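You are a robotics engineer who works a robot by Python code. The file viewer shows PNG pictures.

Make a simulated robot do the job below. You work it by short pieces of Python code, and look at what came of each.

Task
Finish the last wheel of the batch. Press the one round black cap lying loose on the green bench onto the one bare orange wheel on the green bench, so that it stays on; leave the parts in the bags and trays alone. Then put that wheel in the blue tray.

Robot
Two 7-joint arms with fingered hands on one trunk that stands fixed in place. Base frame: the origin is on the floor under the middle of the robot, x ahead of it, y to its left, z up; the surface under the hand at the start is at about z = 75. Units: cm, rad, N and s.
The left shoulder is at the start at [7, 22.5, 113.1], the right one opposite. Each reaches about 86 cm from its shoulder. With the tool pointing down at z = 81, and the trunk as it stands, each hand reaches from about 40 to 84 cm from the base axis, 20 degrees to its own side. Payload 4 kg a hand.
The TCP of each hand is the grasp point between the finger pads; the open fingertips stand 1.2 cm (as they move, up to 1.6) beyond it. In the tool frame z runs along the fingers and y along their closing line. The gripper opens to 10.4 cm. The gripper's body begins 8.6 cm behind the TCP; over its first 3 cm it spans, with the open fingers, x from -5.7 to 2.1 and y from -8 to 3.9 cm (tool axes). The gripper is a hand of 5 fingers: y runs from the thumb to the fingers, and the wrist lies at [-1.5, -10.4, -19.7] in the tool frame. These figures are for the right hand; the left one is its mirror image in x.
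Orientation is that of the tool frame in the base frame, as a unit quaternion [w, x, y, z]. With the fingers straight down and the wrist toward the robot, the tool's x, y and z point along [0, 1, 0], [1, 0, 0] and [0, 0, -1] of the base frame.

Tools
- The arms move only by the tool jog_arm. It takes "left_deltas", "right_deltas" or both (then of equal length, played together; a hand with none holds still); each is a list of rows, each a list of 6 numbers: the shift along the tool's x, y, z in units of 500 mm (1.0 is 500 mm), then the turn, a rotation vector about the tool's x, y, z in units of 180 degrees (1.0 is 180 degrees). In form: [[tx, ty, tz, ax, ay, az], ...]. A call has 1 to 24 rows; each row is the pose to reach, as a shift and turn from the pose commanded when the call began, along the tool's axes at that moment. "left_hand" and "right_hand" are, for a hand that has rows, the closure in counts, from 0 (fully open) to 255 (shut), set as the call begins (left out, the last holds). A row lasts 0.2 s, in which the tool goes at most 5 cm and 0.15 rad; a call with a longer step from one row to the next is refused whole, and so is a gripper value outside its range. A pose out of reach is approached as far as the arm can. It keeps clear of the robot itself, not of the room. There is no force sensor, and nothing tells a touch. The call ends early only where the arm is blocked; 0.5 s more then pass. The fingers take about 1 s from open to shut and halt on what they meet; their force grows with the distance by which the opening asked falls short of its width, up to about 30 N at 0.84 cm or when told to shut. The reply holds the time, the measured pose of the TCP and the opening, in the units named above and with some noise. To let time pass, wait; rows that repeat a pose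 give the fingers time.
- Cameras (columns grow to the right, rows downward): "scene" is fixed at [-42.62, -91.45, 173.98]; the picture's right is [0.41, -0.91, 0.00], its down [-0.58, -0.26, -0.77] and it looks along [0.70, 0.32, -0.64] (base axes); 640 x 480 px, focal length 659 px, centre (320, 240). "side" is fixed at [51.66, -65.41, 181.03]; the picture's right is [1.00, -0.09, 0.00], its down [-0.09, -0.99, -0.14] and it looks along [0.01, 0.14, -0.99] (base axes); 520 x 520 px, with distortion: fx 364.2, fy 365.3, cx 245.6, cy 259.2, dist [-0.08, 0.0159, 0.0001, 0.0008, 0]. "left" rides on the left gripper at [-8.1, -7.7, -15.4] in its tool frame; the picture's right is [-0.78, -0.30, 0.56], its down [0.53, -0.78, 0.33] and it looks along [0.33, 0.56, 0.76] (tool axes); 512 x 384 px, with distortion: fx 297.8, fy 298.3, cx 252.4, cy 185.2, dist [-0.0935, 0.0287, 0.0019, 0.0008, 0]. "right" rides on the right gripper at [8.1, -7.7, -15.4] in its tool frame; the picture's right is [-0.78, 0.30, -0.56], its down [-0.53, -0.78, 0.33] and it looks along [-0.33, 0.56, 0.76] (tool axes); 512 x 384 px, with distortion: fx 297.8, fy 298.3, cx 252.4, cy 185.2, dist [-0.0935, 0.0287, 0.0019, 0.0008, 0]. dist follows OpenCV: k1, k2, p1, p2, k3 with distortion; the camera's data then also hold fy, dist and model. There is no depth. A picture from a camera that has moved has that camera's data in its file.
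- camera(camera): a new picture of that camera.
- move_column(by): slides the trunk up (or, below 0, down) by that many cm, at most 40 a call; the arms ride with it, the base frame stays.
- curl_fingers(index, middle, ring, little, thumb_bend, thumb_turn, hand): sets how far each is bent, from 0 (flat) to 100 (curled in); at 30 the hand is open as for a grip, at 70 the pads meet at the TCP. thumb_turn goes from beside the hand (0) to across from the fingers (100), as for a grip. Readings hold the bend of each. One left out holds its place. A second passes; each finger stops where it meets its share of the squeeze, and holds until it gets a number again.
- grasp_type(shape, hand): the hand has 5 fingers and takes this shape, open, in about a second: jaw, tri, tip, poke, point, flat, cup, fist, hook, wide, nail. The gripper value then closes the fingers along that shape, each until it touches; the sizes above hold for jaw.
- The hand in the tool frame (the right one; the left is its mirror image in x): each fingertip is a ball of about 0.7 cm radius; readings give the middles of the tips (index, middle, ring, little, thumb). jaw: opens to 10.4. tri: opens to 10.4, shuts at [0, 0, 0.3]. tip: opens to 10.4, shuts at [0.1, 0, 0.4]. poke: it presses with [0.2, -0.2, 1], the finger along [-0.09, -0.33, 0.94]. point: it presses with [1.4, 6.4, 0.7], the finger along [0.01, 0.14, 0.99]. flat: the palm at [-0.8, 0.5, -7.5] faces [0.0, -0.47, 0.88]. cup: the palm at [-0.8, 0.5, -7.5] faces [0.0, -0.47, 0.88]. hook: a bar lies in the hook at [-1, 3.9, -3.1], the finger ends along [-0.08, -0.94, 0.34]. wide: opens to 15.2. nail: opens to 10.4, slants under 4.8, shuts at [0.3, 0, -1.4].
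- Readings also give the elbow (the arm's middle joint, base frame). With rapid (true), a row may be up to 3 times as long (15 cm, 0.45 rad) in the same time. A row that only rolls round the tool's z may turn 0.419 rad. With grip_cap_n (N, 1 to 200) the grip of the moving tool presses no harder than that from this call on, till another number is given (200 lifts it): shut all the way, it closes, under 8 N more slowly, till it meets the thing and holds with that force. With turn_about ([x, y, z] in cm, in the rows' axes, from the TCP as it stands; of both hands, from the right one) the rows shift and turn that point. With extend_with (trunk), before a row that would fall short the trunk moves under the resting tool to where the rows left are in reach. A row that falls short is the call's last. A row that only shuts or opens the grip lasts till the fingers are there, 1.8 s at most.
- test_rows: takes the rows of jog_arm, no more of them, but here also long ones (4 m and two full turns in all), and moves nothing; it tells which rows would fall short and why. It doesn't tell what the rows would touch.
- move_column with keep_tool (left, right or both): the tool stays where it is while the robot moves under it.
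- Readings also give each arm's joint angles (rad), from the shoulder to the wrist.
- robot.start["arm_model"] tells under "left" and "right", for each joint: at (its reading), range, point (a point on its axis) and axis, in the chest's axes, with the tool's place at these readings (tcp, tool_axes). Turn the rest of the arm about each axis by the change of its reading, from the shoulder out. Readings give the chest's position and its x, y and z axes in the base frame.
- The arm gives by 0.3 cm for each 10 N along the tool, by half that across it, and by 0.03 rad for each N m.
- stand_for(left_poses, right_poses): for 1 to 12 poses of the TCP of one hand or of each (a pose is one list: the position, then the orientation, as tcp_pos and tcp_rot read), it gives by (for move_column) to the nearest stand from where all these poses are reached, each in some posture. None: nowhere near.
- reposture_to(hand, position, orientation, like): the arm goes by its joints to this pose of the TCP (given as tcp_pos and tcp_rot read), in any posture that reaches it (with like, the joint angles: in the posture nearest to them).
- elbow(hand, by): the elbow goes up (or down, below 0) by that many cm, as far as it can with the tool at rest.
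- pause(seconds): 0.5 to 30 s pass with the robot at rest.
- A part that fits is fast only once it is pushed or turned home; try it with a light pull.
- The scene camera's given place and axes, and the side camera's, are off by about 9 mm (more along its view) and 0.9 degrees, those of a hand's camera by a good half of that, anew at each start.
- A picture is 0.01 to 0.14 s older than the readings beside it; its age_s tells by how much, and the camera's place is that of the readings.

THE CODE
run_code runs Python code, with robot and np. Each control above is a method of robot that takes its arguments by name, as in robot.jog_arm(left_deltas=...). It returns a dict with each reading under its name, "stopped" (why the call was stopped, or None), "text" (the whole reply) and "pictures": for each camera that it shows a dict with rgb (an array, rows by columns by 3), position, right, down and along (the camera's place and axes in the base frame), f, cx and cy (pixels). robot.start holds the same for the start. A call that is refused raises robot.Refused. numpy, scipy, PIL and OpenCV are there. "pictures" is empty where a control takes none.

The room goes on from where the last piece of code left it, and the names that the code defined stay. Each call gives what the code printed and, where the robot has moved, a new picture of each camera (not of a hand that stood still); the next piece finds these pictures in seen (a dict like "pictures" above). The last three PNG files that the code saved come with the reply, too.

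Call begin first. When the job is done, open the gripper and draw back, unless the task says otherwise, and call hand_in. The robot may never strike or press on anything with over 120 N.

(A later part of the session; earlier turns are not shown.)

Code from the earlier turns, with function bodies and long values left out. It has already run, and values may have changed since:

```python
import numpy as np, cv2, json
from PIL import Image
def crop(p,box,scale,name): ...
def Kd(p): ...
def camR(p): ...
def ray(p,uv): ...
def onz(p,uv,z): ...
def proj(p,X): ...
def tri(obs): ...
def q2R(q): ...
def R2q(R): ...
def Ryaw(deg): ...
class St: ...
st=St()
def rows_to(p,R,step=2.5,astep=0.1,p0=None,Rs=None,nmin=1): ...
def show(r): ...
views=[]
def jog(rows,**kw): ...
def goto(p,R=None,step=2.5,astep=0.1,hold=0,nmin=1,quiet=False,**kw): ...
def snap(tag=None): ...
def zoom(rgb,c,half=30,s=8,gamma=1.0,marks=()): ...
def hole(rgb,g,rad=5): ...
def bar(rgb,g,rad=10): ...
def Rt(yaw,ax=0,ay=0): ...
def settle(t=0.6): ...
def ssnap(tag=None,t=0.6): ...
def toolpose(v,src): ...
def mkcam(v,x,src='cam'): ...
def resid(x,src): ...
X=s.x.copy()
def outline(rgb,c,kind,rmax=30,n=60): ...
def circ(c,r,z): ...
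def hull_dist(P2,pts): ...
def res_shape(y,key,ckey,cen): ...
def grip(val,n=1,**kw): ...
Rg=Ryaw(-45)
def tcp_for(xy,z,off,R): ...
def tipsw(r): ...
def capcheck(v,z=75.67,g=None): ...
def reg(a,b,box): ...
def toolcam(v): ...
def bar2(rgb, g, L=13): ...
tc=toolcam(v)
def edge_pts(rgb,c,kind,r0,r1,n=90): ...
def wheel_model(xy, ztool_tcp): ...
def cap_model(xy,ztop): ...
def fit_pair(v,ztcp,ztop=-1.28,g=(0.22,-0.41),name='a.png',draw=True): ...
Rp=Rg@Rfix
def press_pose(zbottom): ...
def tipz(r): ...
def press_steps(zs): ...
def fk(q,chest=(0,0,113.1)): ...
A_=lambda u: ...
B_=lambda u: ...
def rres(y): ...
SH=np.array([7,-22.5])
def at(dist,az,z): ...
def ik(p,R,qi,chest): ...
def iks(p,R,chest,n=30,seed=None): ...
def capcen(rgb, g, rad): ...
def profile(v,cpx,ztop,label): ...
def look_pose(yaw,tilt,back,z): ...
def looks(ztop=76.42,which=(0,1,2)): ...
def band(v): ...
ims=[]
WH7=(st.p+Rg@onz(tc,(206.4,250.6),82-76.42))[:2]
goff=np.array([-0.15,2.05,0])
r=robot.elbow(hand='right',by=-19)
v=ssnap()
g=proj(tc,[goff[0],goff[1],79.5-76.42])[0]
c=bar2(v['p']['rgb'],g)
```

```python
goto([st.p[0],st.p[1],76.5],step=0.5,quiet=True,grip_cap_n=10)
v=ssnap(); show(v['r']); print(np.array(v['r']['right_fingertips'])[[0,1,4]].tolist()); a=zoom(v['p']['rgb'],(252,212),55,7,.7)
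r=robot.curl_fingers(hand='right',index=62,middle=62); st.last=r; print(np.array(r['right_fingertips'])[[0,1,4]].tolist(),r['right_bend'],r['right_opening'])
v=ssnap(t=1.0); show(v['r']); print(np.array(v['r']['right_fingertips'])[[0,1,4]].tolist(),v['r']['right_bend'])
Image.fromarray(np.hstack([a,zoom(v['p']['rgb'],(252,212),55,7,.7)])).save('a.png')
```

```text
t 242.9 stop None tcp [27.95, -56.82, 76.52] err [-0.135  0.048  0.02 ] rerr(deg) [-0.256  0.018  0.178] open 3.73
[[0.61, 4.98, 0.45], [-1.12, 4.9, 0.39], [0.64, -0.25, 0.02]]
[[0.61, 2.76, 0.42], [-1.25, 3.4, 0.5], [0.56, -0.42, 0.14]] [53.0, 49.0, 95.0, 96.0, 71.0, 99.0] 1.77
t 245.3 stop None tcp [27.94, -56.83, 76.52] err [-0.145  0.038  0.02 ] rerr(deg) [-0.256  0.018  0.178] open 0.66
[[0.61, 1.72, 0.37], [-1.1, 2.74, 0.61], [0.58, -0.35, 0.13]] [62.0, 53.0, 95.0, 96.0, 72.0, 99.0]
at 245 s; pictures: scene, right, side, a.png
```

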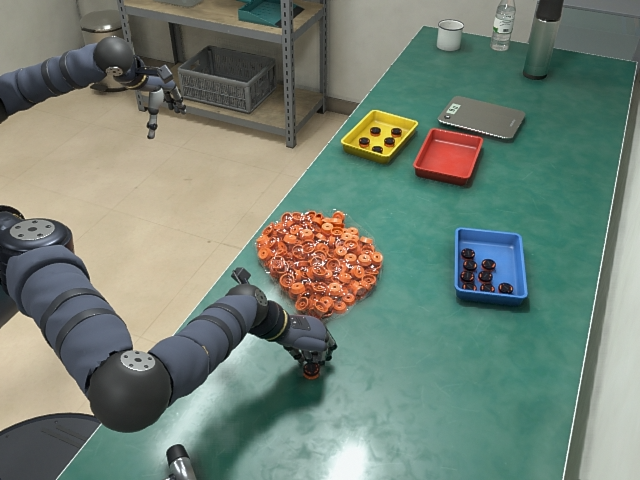

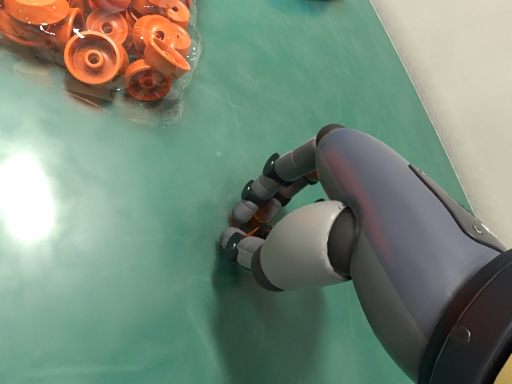

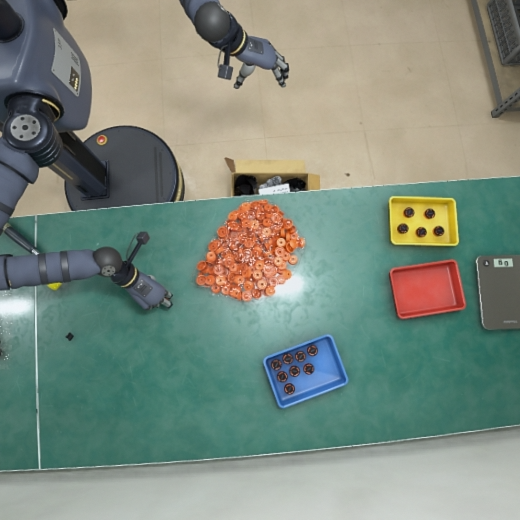

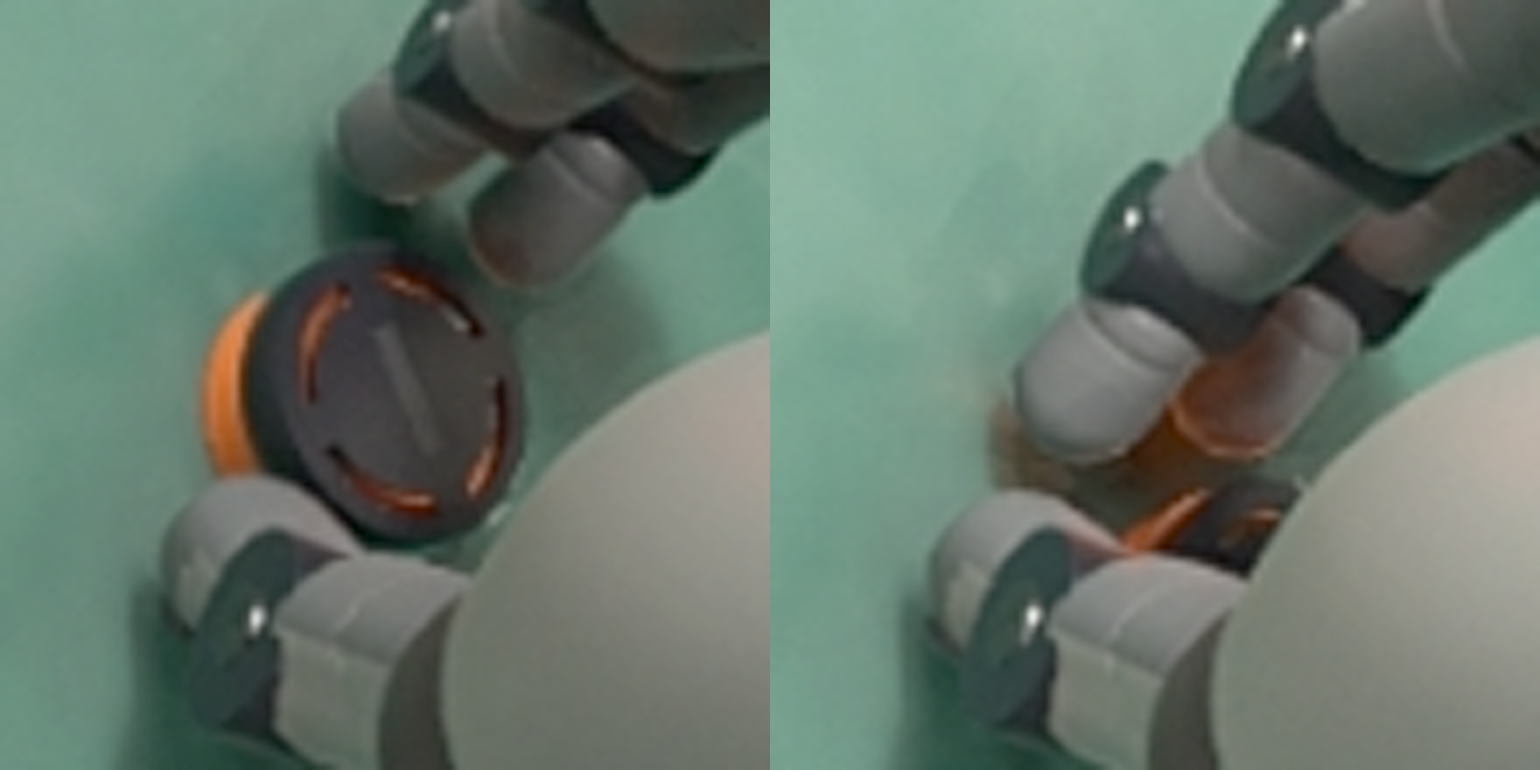

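```python
r=robot.curl_fingers(hand='right',index=38,middle=30); st.last=r
goto([st.p[0],st.p[1],82],step=0.7,quiet=True)
goto([27.0,-60.5,82],step=1.0,quiet=True)
r=robot.curl_fingers(hand='right',middle=93); st.last=r
v=ssnap(t=1.5); show(v['r']); print(np.array(v['r']['right_fingertips']).tolist(),v['r']['right_bend'])
Image.fromarray(zoom(v['p']['rgb'],(225,235),90,5,.7)).save('a.png')
```

```text
t 252.4 stop None tcp [26.86, -60.52, 81.94] err [-0.14 -0.02 -0.06] rerr(deg) [-0.256  0.018  0.178] open 3.81
[[0.63, 4.94, 0.41], [-1.07, 0.81, -0.44], [-2.47, -0.76, -5.49], [-3.71, -0.86, -6.14], [0.59, -0.48, 0.24]] [38.0, 72.0, 95.0, 96.0, 72.0, 99.0]
at 252 s; pictures: scene, right, side, a.png
```

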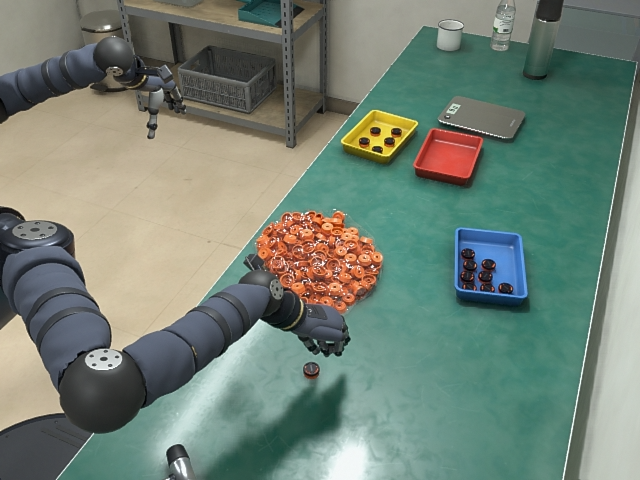

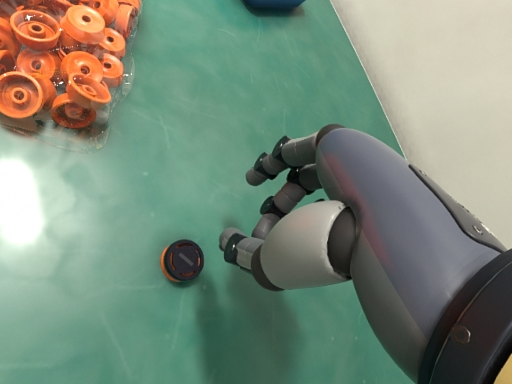

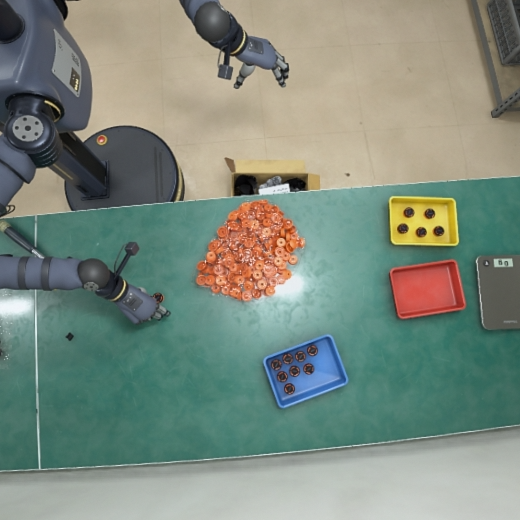

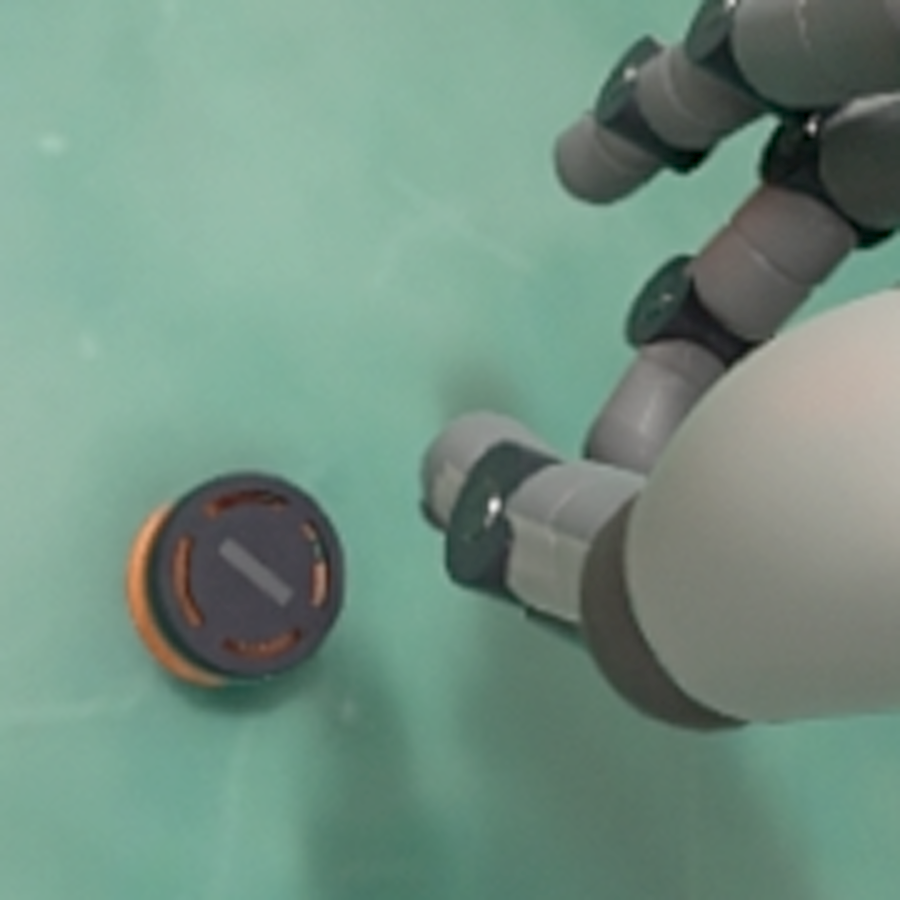

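```python
WH8=(st.p+Rg@onz(tc,(135+256/5-.4,145+572/5-.4),82-76.42))[:2]; print(WH8)
r=settle(2.0); print(np.array(r['right_fingertips']).tolist(),r['right_bend'])
if r['right_bend'][1]<88:
    r=robot.grasp_type(shape='tip',hand='right'); r=settle(1.5); print(np.array(r['right_fingertips']).tolist(),r['right_bend'])
for kw in (dict(thumb_bend=72),dict(index=47),dict(index=38)):
    r=robot.curl_fingers(hand='right',**kw); r=settle(1.5); print(kw,np.array(r['right_fingertips'])[[0,1,4]].tolist(),r['right_bend'],r['right_opening'])
```

```text
[ 26.947 -58.788]
[[0.63, 4.94, 0.41], [-1.01, -1.8, -2.89], [-2.47, -0.76, -5.49], [-3.71, -0.86, -6.14], [0.59, -0.48, 0.24]] [38.0, 86.0, 95.0, 96.0, 72.0, 99.0]
[[-0.07, 5.61, 0.29], [-0.93, -0.47, -4.74], [-2.47, -0.76, -5.49], [-3.71, -0.86, -6.14], [-0.06, -5.98, 0.15]] [32.0, 93.0, 95.0, 96.0, 33.0, 98.0]
{'thumb_bend': 72} [[-0.07, 5.61, 0.29], [-0.93, -0.47, -4.74], [0.72, -0.31, 0.12]] [31.0, 93.0, 95.0, 96.0, 73.0, 99.0] 4.49
{'index': 47} [[0.59, 5.43, 0.44], [-0.93, -0.47, -4.74], [0.72, -0.31, 0.12]] [33.0, 93.0, 95.0, 96.0, 73.0, 99.0] 4.27
{'index': 38} [[0.53, 6.18, 0.1], [-0.93, -0.47, -4.74], [0.72, -0.31, 0.12]] [28.0, 93.0, 95.0, 96.0, 73.0, 99.0] 5.05
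at 265 s; pictures: scene, right, side
```

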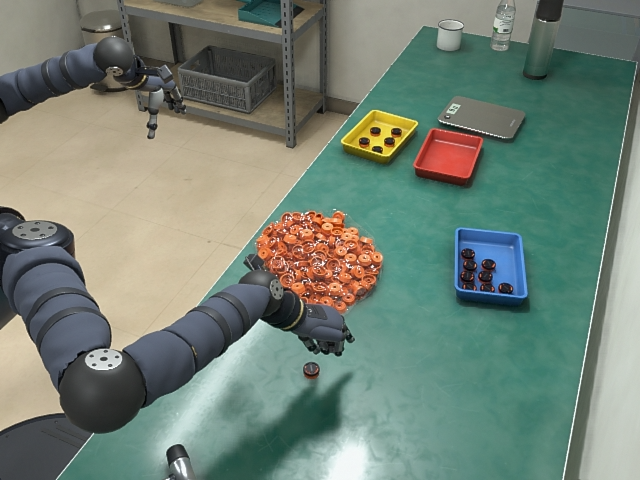

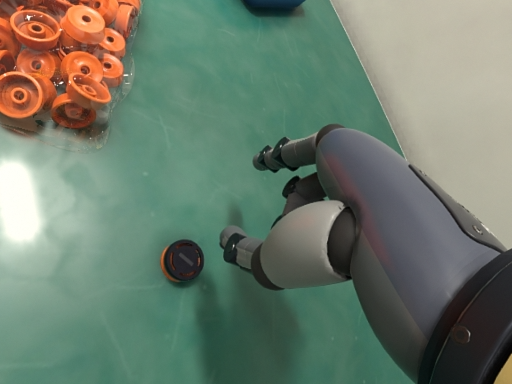

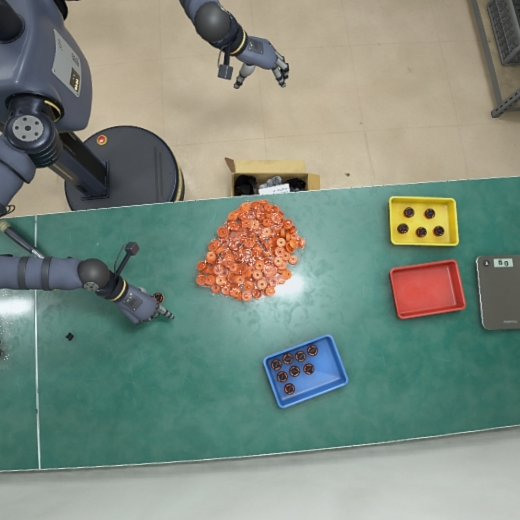

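```python
def fs(r,l=''): print(l,r['time'],np.array(r['right_fingertips'])[[0,4]].tolist(),r['right_bend'],r['right_opening'])
for i in range(2): fs(settle(1.0),'wait')
for val in (45,52,38):
    fs(robot.curl_fingers(hand='right',index=val),'idx %d'%val)
    for i in range(3): fs(settle(1.0),'   wait')
```

```text
wait 266.2 [[0.53, 6.18, 0.1], [0.72, -0.31, 0.12]] [28.0, 93.0, 95.0, 96.0, 73.0, 99.0] 5.05
wait 267.2 [[0.53, 6.18, 0.1], [0.72, -0.31, 0.12]] [28.0, 93.0, 95.0, 96.0, 73.0, 99.0] 5.05
idx 45 268.5 [[0.6, 5.1, 0.39], [0.72, -0.31, 0.12]] [36.0, 93.0, 95.0, 96.0, 73.0, 99.0] 3.96
   wait 269.5 [[0.62, 4.28, 0.33], [0.62, -0.26, 0.13]] [42.0, 93.0, 95.0, 96.0, 71.0, 99.0] 3.2
   wait 270.5 [[0.56, 4.0, 0.4], [0.62, -0.26, 0.13]] [45.0, 93.0, 95.0, 96.0, 72.0, 99.0] 2.91
   wait 271.5 [[0.56, 4.0, 0.4], [0.67, -0.53, 0.16]] [45.0, 93.0, 95.0, 96.0, 72.0, 99.0] 3.01
idx 52 272.3 [[0.61, 3.09, 0.42], [0.67, -0.53, 0.16]] [52.0, 93.0, 95.0, 96.0, 72.0, 99.0] 2.07
   wait 273.3 [[0.61, 3.09, 0.42], [0.67, -0.53, 0.16]] [52.0, 93.0, 95.0, 96.0, 72.0, 99.0] 2.07
   wait 274.3 [[0.61, 3.09, 0.42], [0.67, -0.53, 0.16]] [52.0, 93.0, 95.0, 96.0, 72.0, 99.0] 2.07
   wait 275.3 [[0.61, 3.09, 0.42], [0.67, -0.53, 0.16]] [52.0, 93.0, 95.0, 96.0, 72.0, 99.0] 2.07
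idx 38 276.6 [[0.57, 4.68, 0.31], [0.67, -0.53, 0.16]] [39.0, 93.0, 95.0, 96.0, 73.0, 99.0] 3.67
   wait 277.6 [[0.62, 4.85, 0.35], [0.72, -0.38, 0.16]] [38.0, 93.0, 95.0, 96.0, 74.0, 99.0] 3.77
   wait 278.6 [[0.62, 4.85, 0.35], [0.72, -0.38, 0.16]] [38.0, 93.0, 95.0, 96.0, 74.0, 99.0] 3.77
   wait 279.6 [[0.62, 4.85, 0.35], [0.72, -0.38, 0.16]] [38.0, 93.0, 95.0, 96.0, 74.0, 99.0] 3.77
at 280 s; pictures: scene, right, side
```

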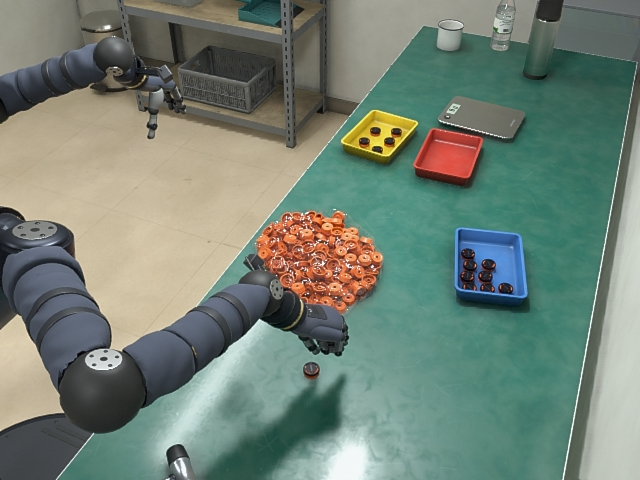

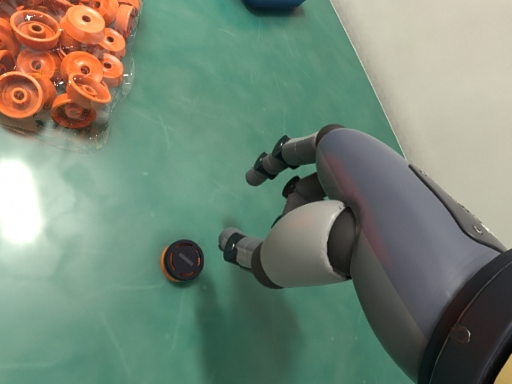

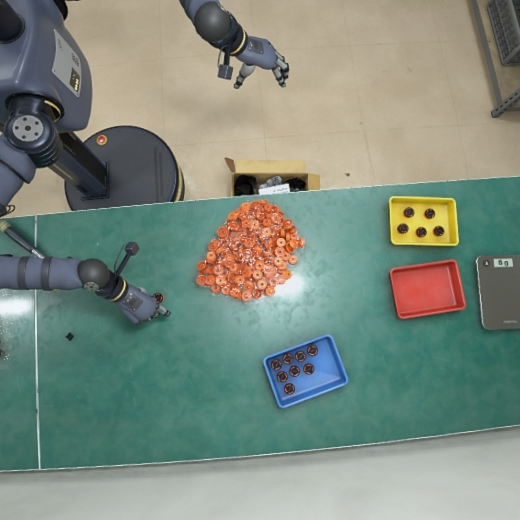

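```python
goff=np.array([0.63,2.15,0])
goto(tcp_for(WH8,80,goff,Rg),Rg,step=0.8,quiet=True)
goto(tcp_for(WH8,77.9,goff,Rg),Rg,step=0.5,quiet=True)
v=ssnap(); show(v['r']); fs(v['r'])
g=proj(tc,[goff[0],goff[1],77.9-76.42])[0]; c=bar2(v['p']['rgb'],g); print(g,c,onz(tc,c,77.9-76.42))
Image.fromarray(zoom(v['p']['rgb'],(240,212),50,10,.7,marks=[c,tuple(g)+((255,255,0),)])).save('a.png')
```

```text
t 282.8 stop None tcp [25.01, -57.6, 77.99] err [0.028 0.113 0.09 ] rerr(deg) [-0.256  0.018  0.178] open 3.79
 282.8 [[0.62, 4.85, 0.35], [0.72, -0.38, 0.16]] [38.0, 93.0, 95.0, 96.0, 74.0, 99.0] 3.79
[234.808 210.949] (235.25351588783977, 211.77830021786062) [0.575 2.113 1.48 ]
at 283 s; pictures: scene, right, side, a.png
```

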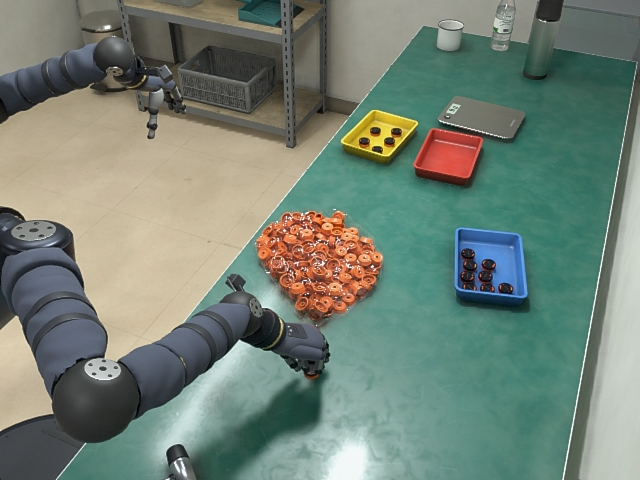

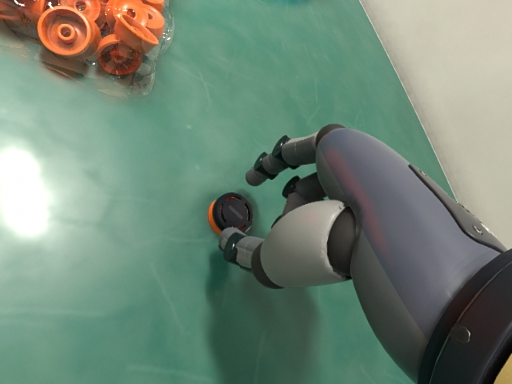

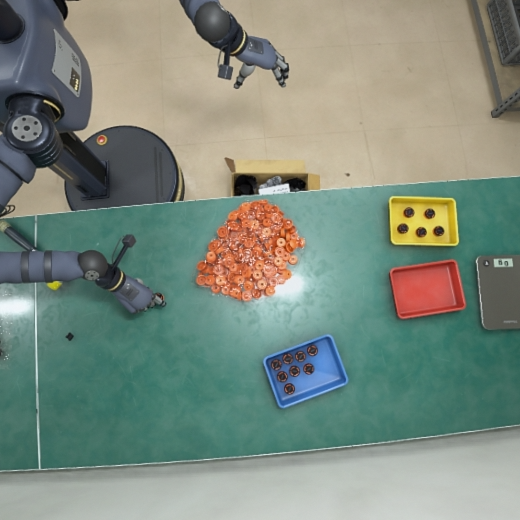

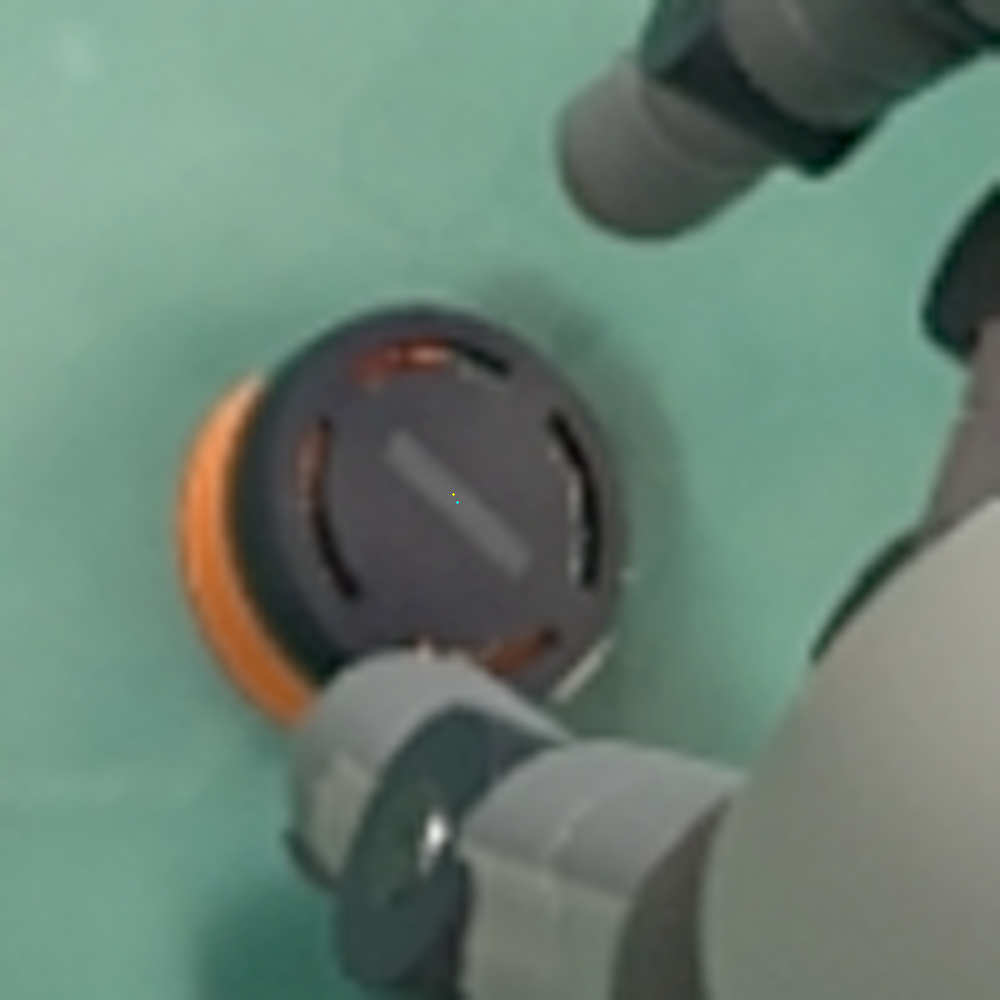

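```python
goto(st.p+Rg@np.array([-0.08,-0.02,77.9-76.35]),step=0.4,quiet=True)
v=ssnap(); show(v['r']); fs(v['r']); c=bar2(v['p']['rgb'],proj(tc,[goff[0],goff[1],76.35-76.42])[0]); e=onz(tc,c,76.35-76.42); print('cap in tool',e); a=zoom(v['p']['rgb'],(248,210),50,8,.7,marks=[c])
if abs(e[0]-0.66)>0.1:
    goto(st.p+Rg@np.array([np.clip(e[0]-0.66,-.25,.25),0,0]),quiet=True); settle()
fs(robot.curl_fingers(hand='right',index=46)); fs(settle(1.5))
fs(robot.curl_fingers(hand='right',index=53))
v=ssnap(t=1.5); show(v['r']); fs(v['r'])
Image.fromarray(np.hstack([a,zoom(v['p']['rgb'],(248,210),50,8,.7)])).save('a.png')
```

```text
t 284.6 stop None tcp [24.87, -57.72, 76.41] err [-0.041  0.036  0.06 ] rerr(deg) [-0.256  0.018  0.178] open 3.79
 284.6 [[0.62, 4.85, 0.35], [0.72, -0.38, 0.16]] [38.0, 93.0, 95.0, 96.0, 74.0, 99.0] 3.79
cap in tool [ 0.782  2.18  -0.07 ]
 286.6 [[0.61, 4.3, 0.54], [0.72, -0.38, 0.16]] [42.0, 93.0, 95.0, 96.0, 74.0, 99.0] 3.19
 288.1 [[0.61, 4.3, 0.54], [0.72, -0.38, 0.16]] [42.0, 93.0, 95.0, 96.0, 74.0, 99.0] 3.19
 289.2 [[0.64, 3.48, 0.4], [0.32, -0.67, 0.29]] [48.0, 93.0, 95.0, 96.0, 70.0, 100.0] 2.71
t 290.7 stop None tcp [24.86, -57.7, 76.37] err [-0.137 -0.031  0.02 ] rerr(deg) [-0.256  0.018  0.178] open 2.69
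 290.7 [[0.64, 3.48, 0.4], [0.3, -0.68, 0.16]] [48.0, 93.0, 95.0, 96.0, 69.0, 100.0] 2.69
at 291 s; pictures: scene, right, side, a.png
```

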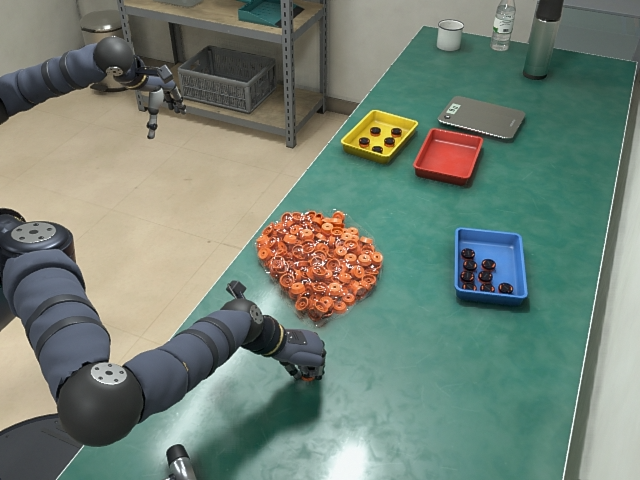

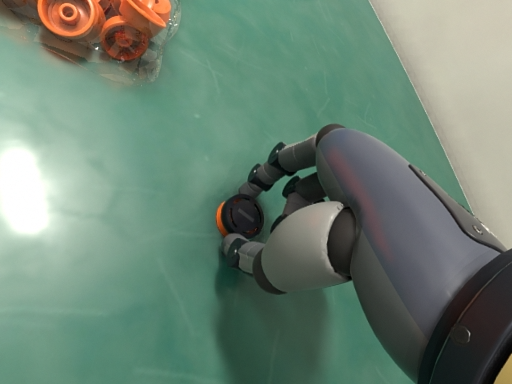

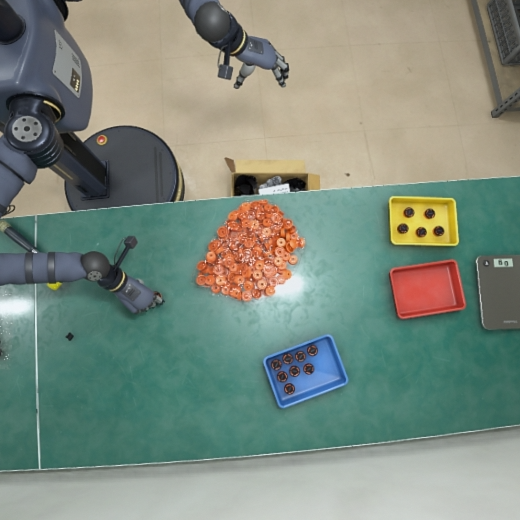

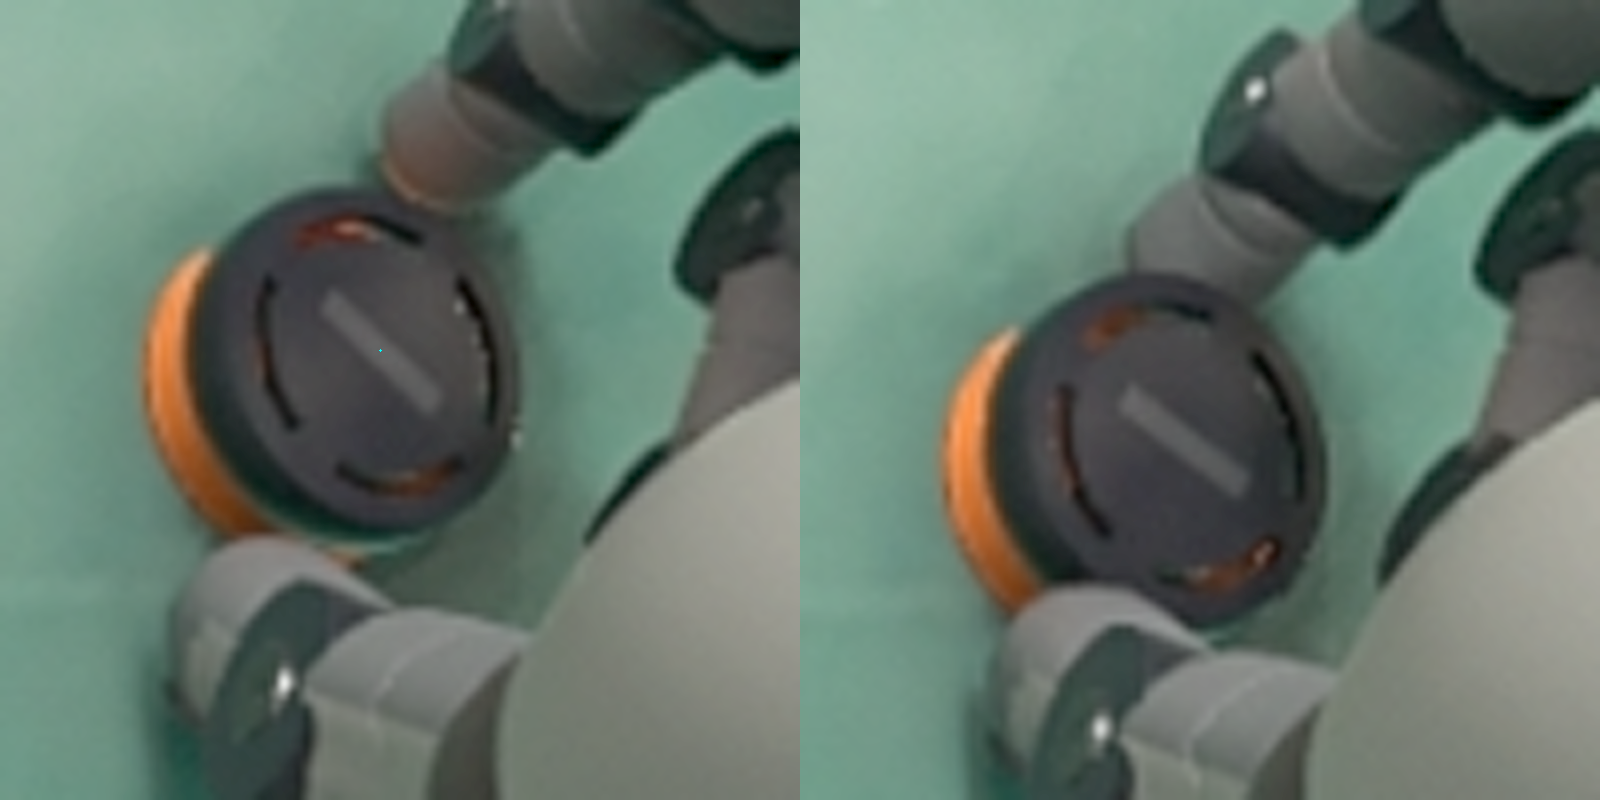

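```python
vg=views[-1]
goto(st.p+[0,0,2.0],step=0.4,quiet=True)
v1=ssnap(); show(v1['r']); fs(v1['r'])
v2=ssnap(t=4); fs(v2['r'])
for u in (vg,v1,v2):
    c=bar2(u['p']['rgb'],(245.6,214.8)); print(c,onz(tc,c,-0.05))
Image.fromarray(np.hstack([zoom(u['p']['rgb'],(246,214),42,7,.7) for u in (vg,v1,v2)])).save('a.png')
sc_=robot.camera(camera='scene')['pictures']['scene']
Image.fromarray(zoom(sc_['rgb'],(308,365),30,14,.8)).save('b.png')
```

```text
t 292.7 stop None tcp [24.96, -57.57, 78.28] err [-0.037  0.099 -0.07 ] rerr(deg) [-0.256  0.018  0.178] open 2.69
 292.7 [[0.64, 3.48, 0.4], [0.3, -0.68, 0.16]] [48.0, 93.0, 95.0, 96.0, 69.0, 100.0] 2.69
 296.7 [[0.64, 3.48, 0.4], [0.3, -0.68, 0.16]] [48.0, 93.0, 95.0, 96.0, 69.0, 100.0] 2.69
(245.35779124011992, 214.62020951355345) [ 0.466  1.479 -0.05 ]
(245.34572532144045, 214.68495334182154) [ 0.465  1.475 -0.05 ]
(245.3296215422919, 214.66545347908897) [ 0.466  1.475 -0.05 ]
at 297 s; pictures: scene, right, side, a.png, b.png
```

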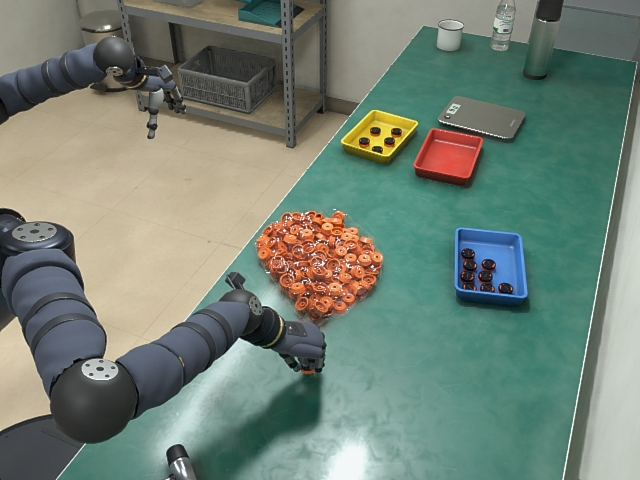

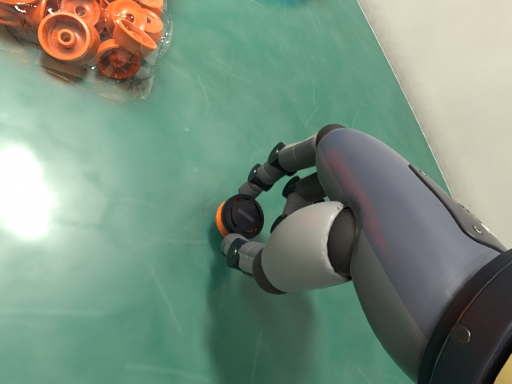

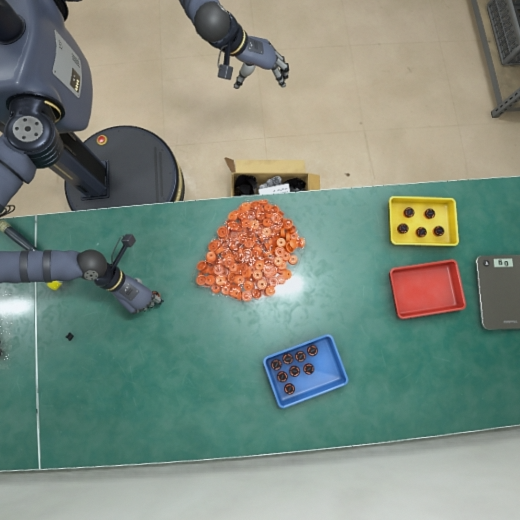

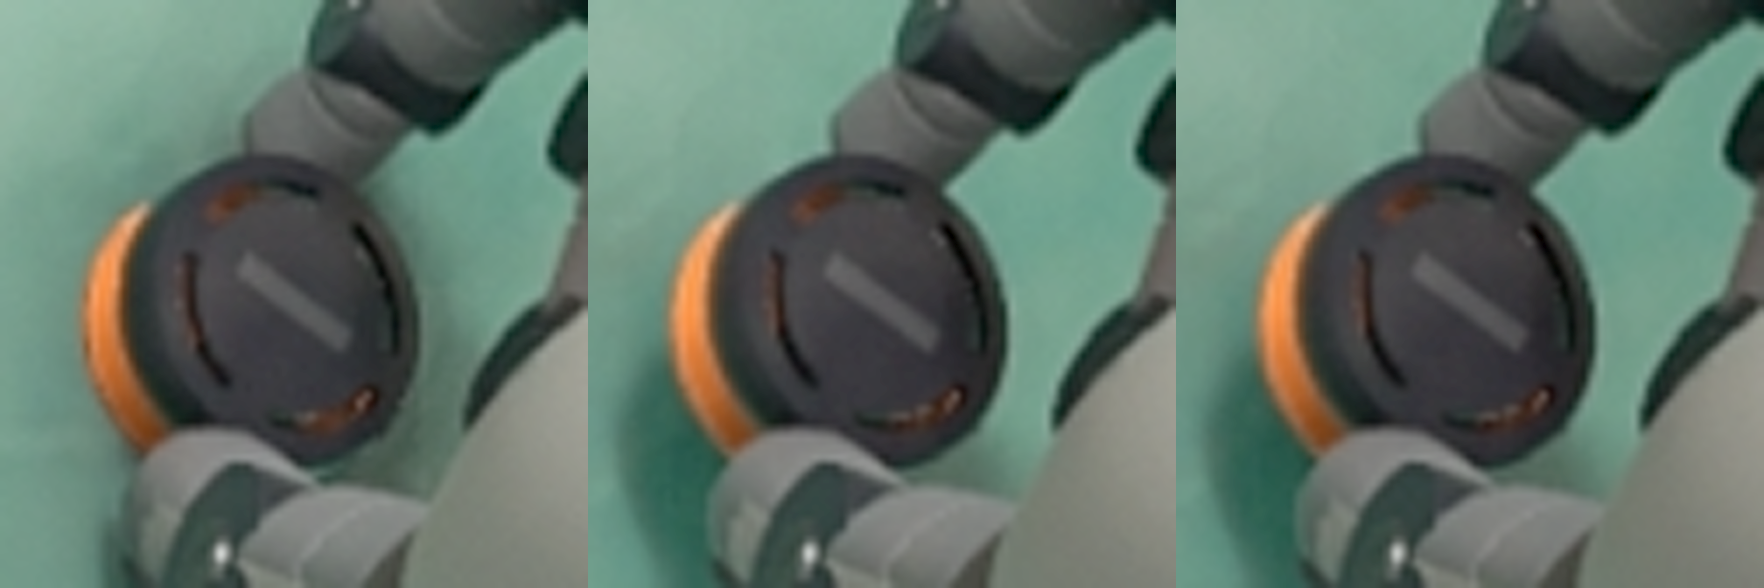

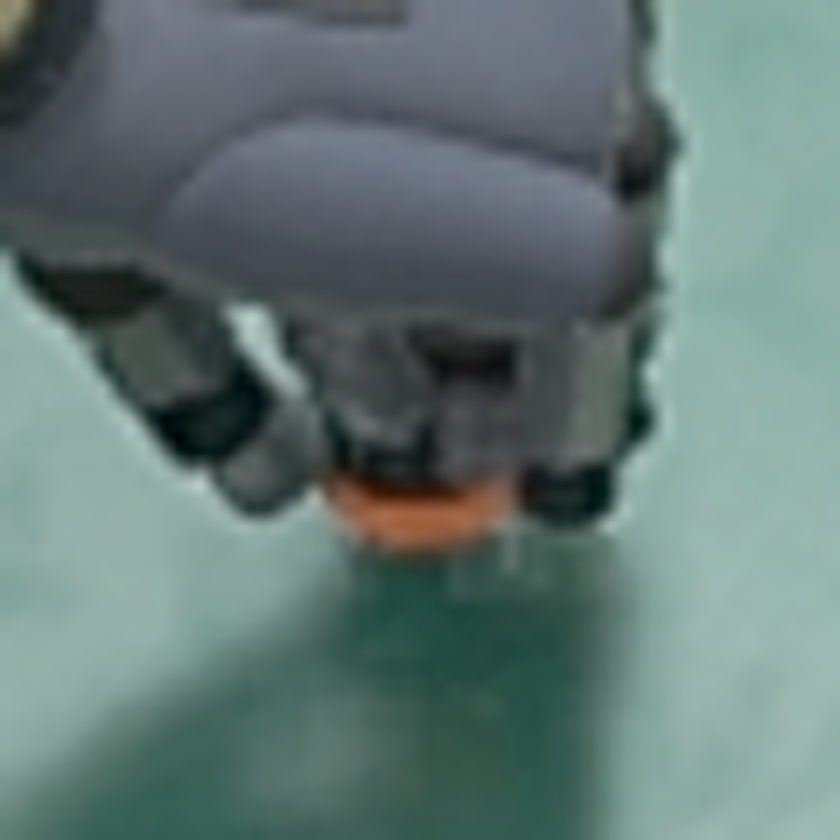

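```python
def held(tag=''):
    v=ssnap(); show(v['r']); c=bar2(v['p']['rgb'],(245.4,214.7)); print('  ',tag,'cap px',np.array(c),'open',v['r']['right_opening'],v['r']['right_joint angles'],'elbow',v['r']['right_elbow'],'chest',v['r']['chest position'][2]); return v,np.linalg.norm(np.array(c)-[245.35,214.65])
def safe_goto(p,R,**kw):
    t=robot.test_rows(right_deltas=rows_to(p,R,3,.12))
    if not t['text'].startswith('every'): print(t['text']); return None
    return goto(p,R,quiet=True,**kw)
goto(st.p+[0,0,5],step=0.8,quiet=True)
r=safe_goto((40,-68,86),Rt(-48,-15,0),step=1.2,astep=.04); v,d=held()
if r and d<1.5:
    r=safe_goto((50,-73,92),Rt(-50,-28,0),step=1.2,astep=.04); v,d=held()
```

```text
t 302.9 stop None tcp [39.84, -67.99, 85.95] err [-0.16  0.01 -0.05] rerr(deg) [-0.124 -0.064  0.095] open 2.69
    cap px [244.888 214.361] open 2.69 [1.349, 1.908, -1.539, 1.864, 0.742, -0.846, 1.199] elbow [-1.67, -54.34, 107.97] chest 106.2
t 306.2 stop None tcp [50.07, -72.93, 91.98] err [ 0.07  0.07 -0.02] rerr(deg) [-0.053 -0.135  0.175] open 2.69
    cap px [243.317 213.208] open 2.69 [1.375, 1.656, -1.443, 1.585, 0.541, -0.848, 1.26] elbow [6.22, -55.39, 106.67] chest 106.2
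at 306 s; pictures: scene, right, side
```

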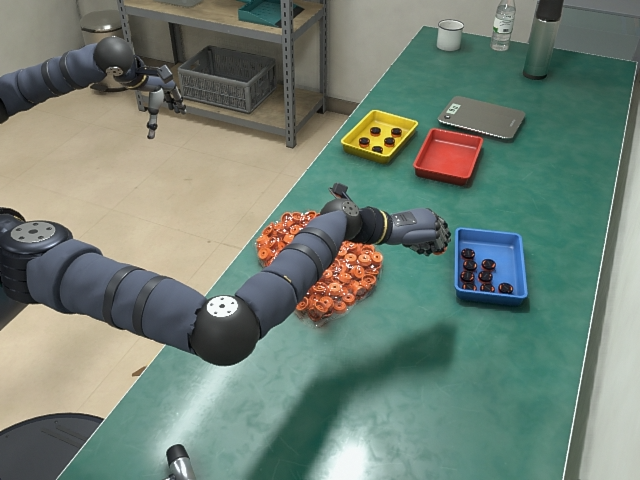

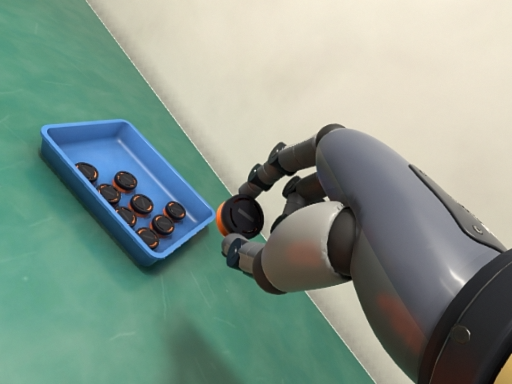

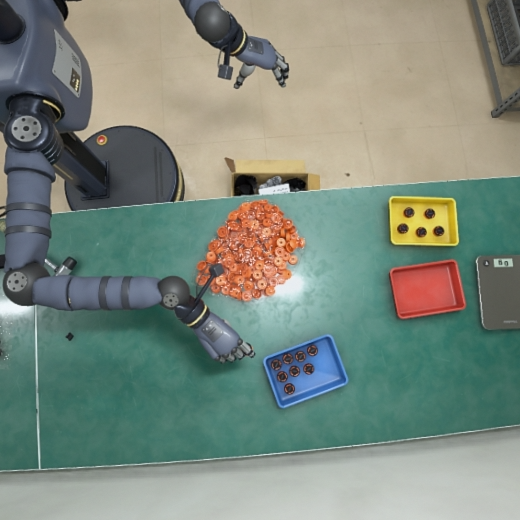

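```python
print(reg(v2['p']['rgb'],v['p']['rgb'],(214,198,250,234)),v['r']['right_fingertips'])
Image.fromarray(np.hstack([zoom(u['p']['rgb'],(246,214),42,7,.6) for u in (v2,views[-2],v)])).save('a.png')
```

```text
(0.0, -0.125, 0.948) [[0.64, 3.48, 0.4], [-0.93, -0.47, -4.74], [-2.47, -0.76, -5.49], [-3.71, -0.86, -6.14], [0.3, -0.68, 0.16]]
at 306 s; pictures: a.png
```

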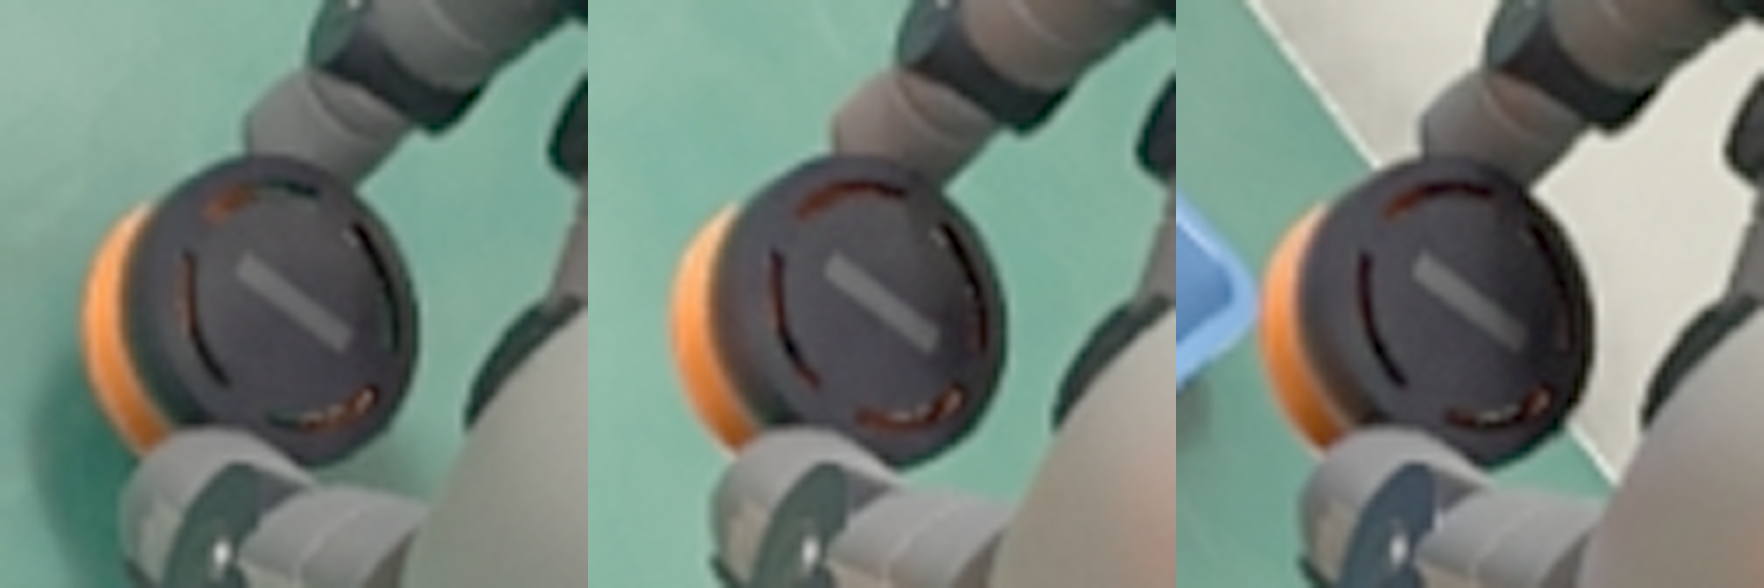

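```python
COM=np.array([0.47,1.48,0.65]); AZ=-46.9; TH=42
Rf=Rt(AZ-5,-TH,0)
def tcp_at(dist,z,az=AZ,R=Rf):
    w=at(dist,az,0); o=R@COM; return np.array([w[0]-o[0],w[1]-o[1],z])
r=safe_goto(tcp_at(82,99.5),Rf,step=1.0,astep=.04); v,d=held()
if r and v['r']['right_elbow'][2]>103 and abs(v['r']['right_opening']-2.69)<.2:
    for by in (-8,-7):
        r=robot.move_column(by=by); st.last=r; st.p=st.p+[0,0,by]; show(r); print(r['right_elbow'],r['chest position'],r['right_opening'])
    v,d=held()
```

```text
t 310.7 stop None tcp [61.76, -81.35, 99.39] err [ 0.048  0.106 -0.11 ] rerr(deg) [ 0.09  -0.073  0.095] open 2.71
    cap px [242.297 212.42 ] open 2.71 [1.459, 1.251, -1.36, 0.906, 0.344, -0.604, 1.171] elbow [19.04, -53.07, 105.35] chest 106.39
t 312.2 stop None tcp [61.67, -81.32, 91.58] err [-0.042  0.136  0.08 ] rerr(deg) [ 0.09  -0.073  0.095] open 2.71
[19.22, -52.99, 97.66] [-0.03, 0.02, 98.46] 2.71
t 313.8 stop None tcp [61.59, -81.38, 84.51] err [-0.122  0.076  0.01 ] rerr(deg) [ 0.09  -0.073  0.095] open 2.71
[19.38, -53.21, 90.65] [-0.06, -0.07, 91.26] 2.71
t 314.6 stop None tcp [61.81, -81.36, 84.42] err [ 0.098  0.096 -0.08 ] rerr(deg) [ 0.09  -0.073  0.095] open 2.71
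    cap px [240.773 211.268] open 2.71 [1.489, 1.253, -1.403, 0.906, 0.353, -0.604, 1.182] elbow [19.38, -53.21, 90.65] chest 91.26
at 315 s; pictures: scene, right, left, side
```

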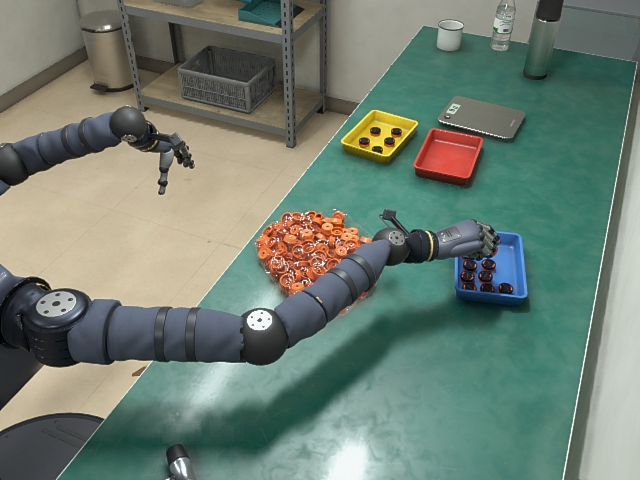

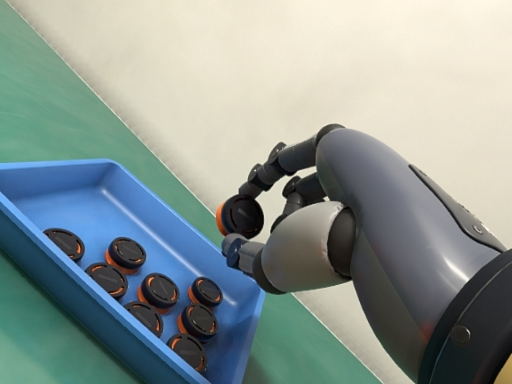

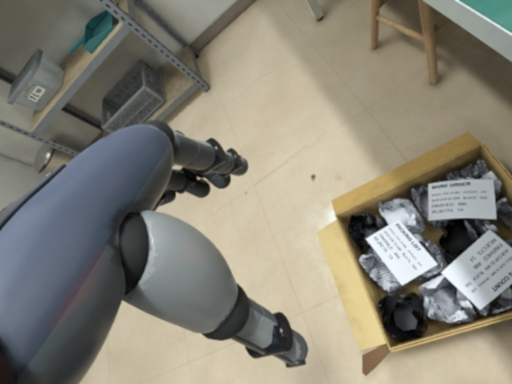

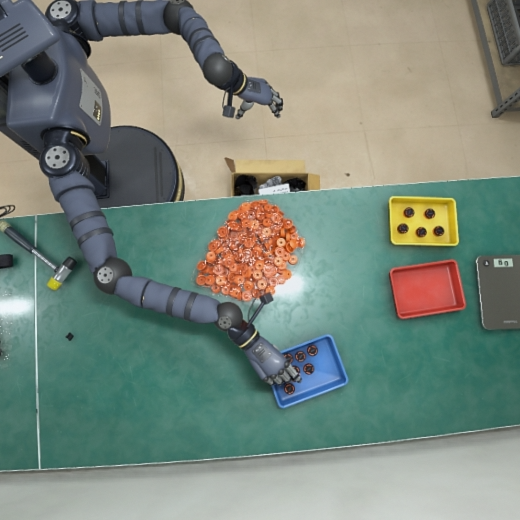

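```python
FWp=np.array([[69.75,-77.17],[66.18,-78.5],[62.6,-78.93],[59.26,-80.25],[68.16,-81.95],[64.1,-82.25],[60.57,-83.5],[62.29,-86.88]])
r=robot.move_column(by=-1.5); st.last=r; st.p=st.p+[0,0,-1.5]
for dist,z in ((86.1,81.5),(86.1,78.4),(86.4,78.4)):
    print(dist,z,robot.test_rows(right_deltas=rows_to(tcp_at(dist,z),Rf,1,.05))['text'])
r=safe_goto(tcp_at(86.1,81.5),Rf,step=0.5); v,d=held()
def overlay(v,name,centre=(205,255),half=90,s=6):
    pm=mkcam(v,X); tp,Rm=toolpose(v,'cam'); com=tp+Rm@COM
    mk=list(proj(pm,np.c_[FWp,np.full(8,76.75)]))+[tuple(q)+((255,255,0),) for q in proj(pm,circ(com,1.52,75.6))]
    print('com',com,'dist',np.linalg.norm(com[:2]-SH),'gaps',np.linalg.norm(FWp-com[:2],axis=1)[[4,5,7]]-3.06,'reg',reg(v2['p']['rgb'],v['p']['rgb'],(214,198,250,234)))
    Image.fromarray(zoom(v['p']['rgb'],centre,half,s,.7,marks=mk)).save(name)
overlay(v,'a.png')
```

```text
86.1 81.5 every row is in reach
right fingertips at the last pose, as now bent (base frame): [[66.8, -86.3, 83.5], [61.7, -82.2, 84.7], [59.9, -82.6, 85.1], [58.7, -82.9, 85.6], [64.5, -83.9, 80.9]]
86.1 78.4 every row is in reach
right fingertips at the last pose, as now bent (base frame): [[66.8, -86.3, 80.4], [61.7, -82.2, 81.6], [59.9, -82.6, 82.0], [58.7, -82.9, 82.5], [64.5, -83.9, 77.8]]
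86.4 78.4 every row is in reach
right fingertips at the last pose, as now bent (base frame): [[67.0, -86.5, 80.4], [61.9, -82.5, 81.6], [60.1, -82.8, 82.0], [58.9, -83.1, 82.5], [64.7, -84.1, 77.8]]
t 318.5 stop None tcp [64.41, -84.43, 81.44] err [-0.103  0.019 -0.06 ] rerr(deg) [ 0.09  -0.073  0.095] open 2.71
    cap px [240.829 211.328] open 2.71 [1.508, 1.028, -1.414, 0.436, 0.487, -0.372, 1.004] elbow [25.79, -49.6, 89.13] chest 89.86
com [ 65.806 -85.343  81.953] dist 86.06641785408169 gaps [1.07  0.473 0.777] reg (-0.125, -0.25, 0.857)
at 318 s; pictures: scene, right, left, side, a.png
```

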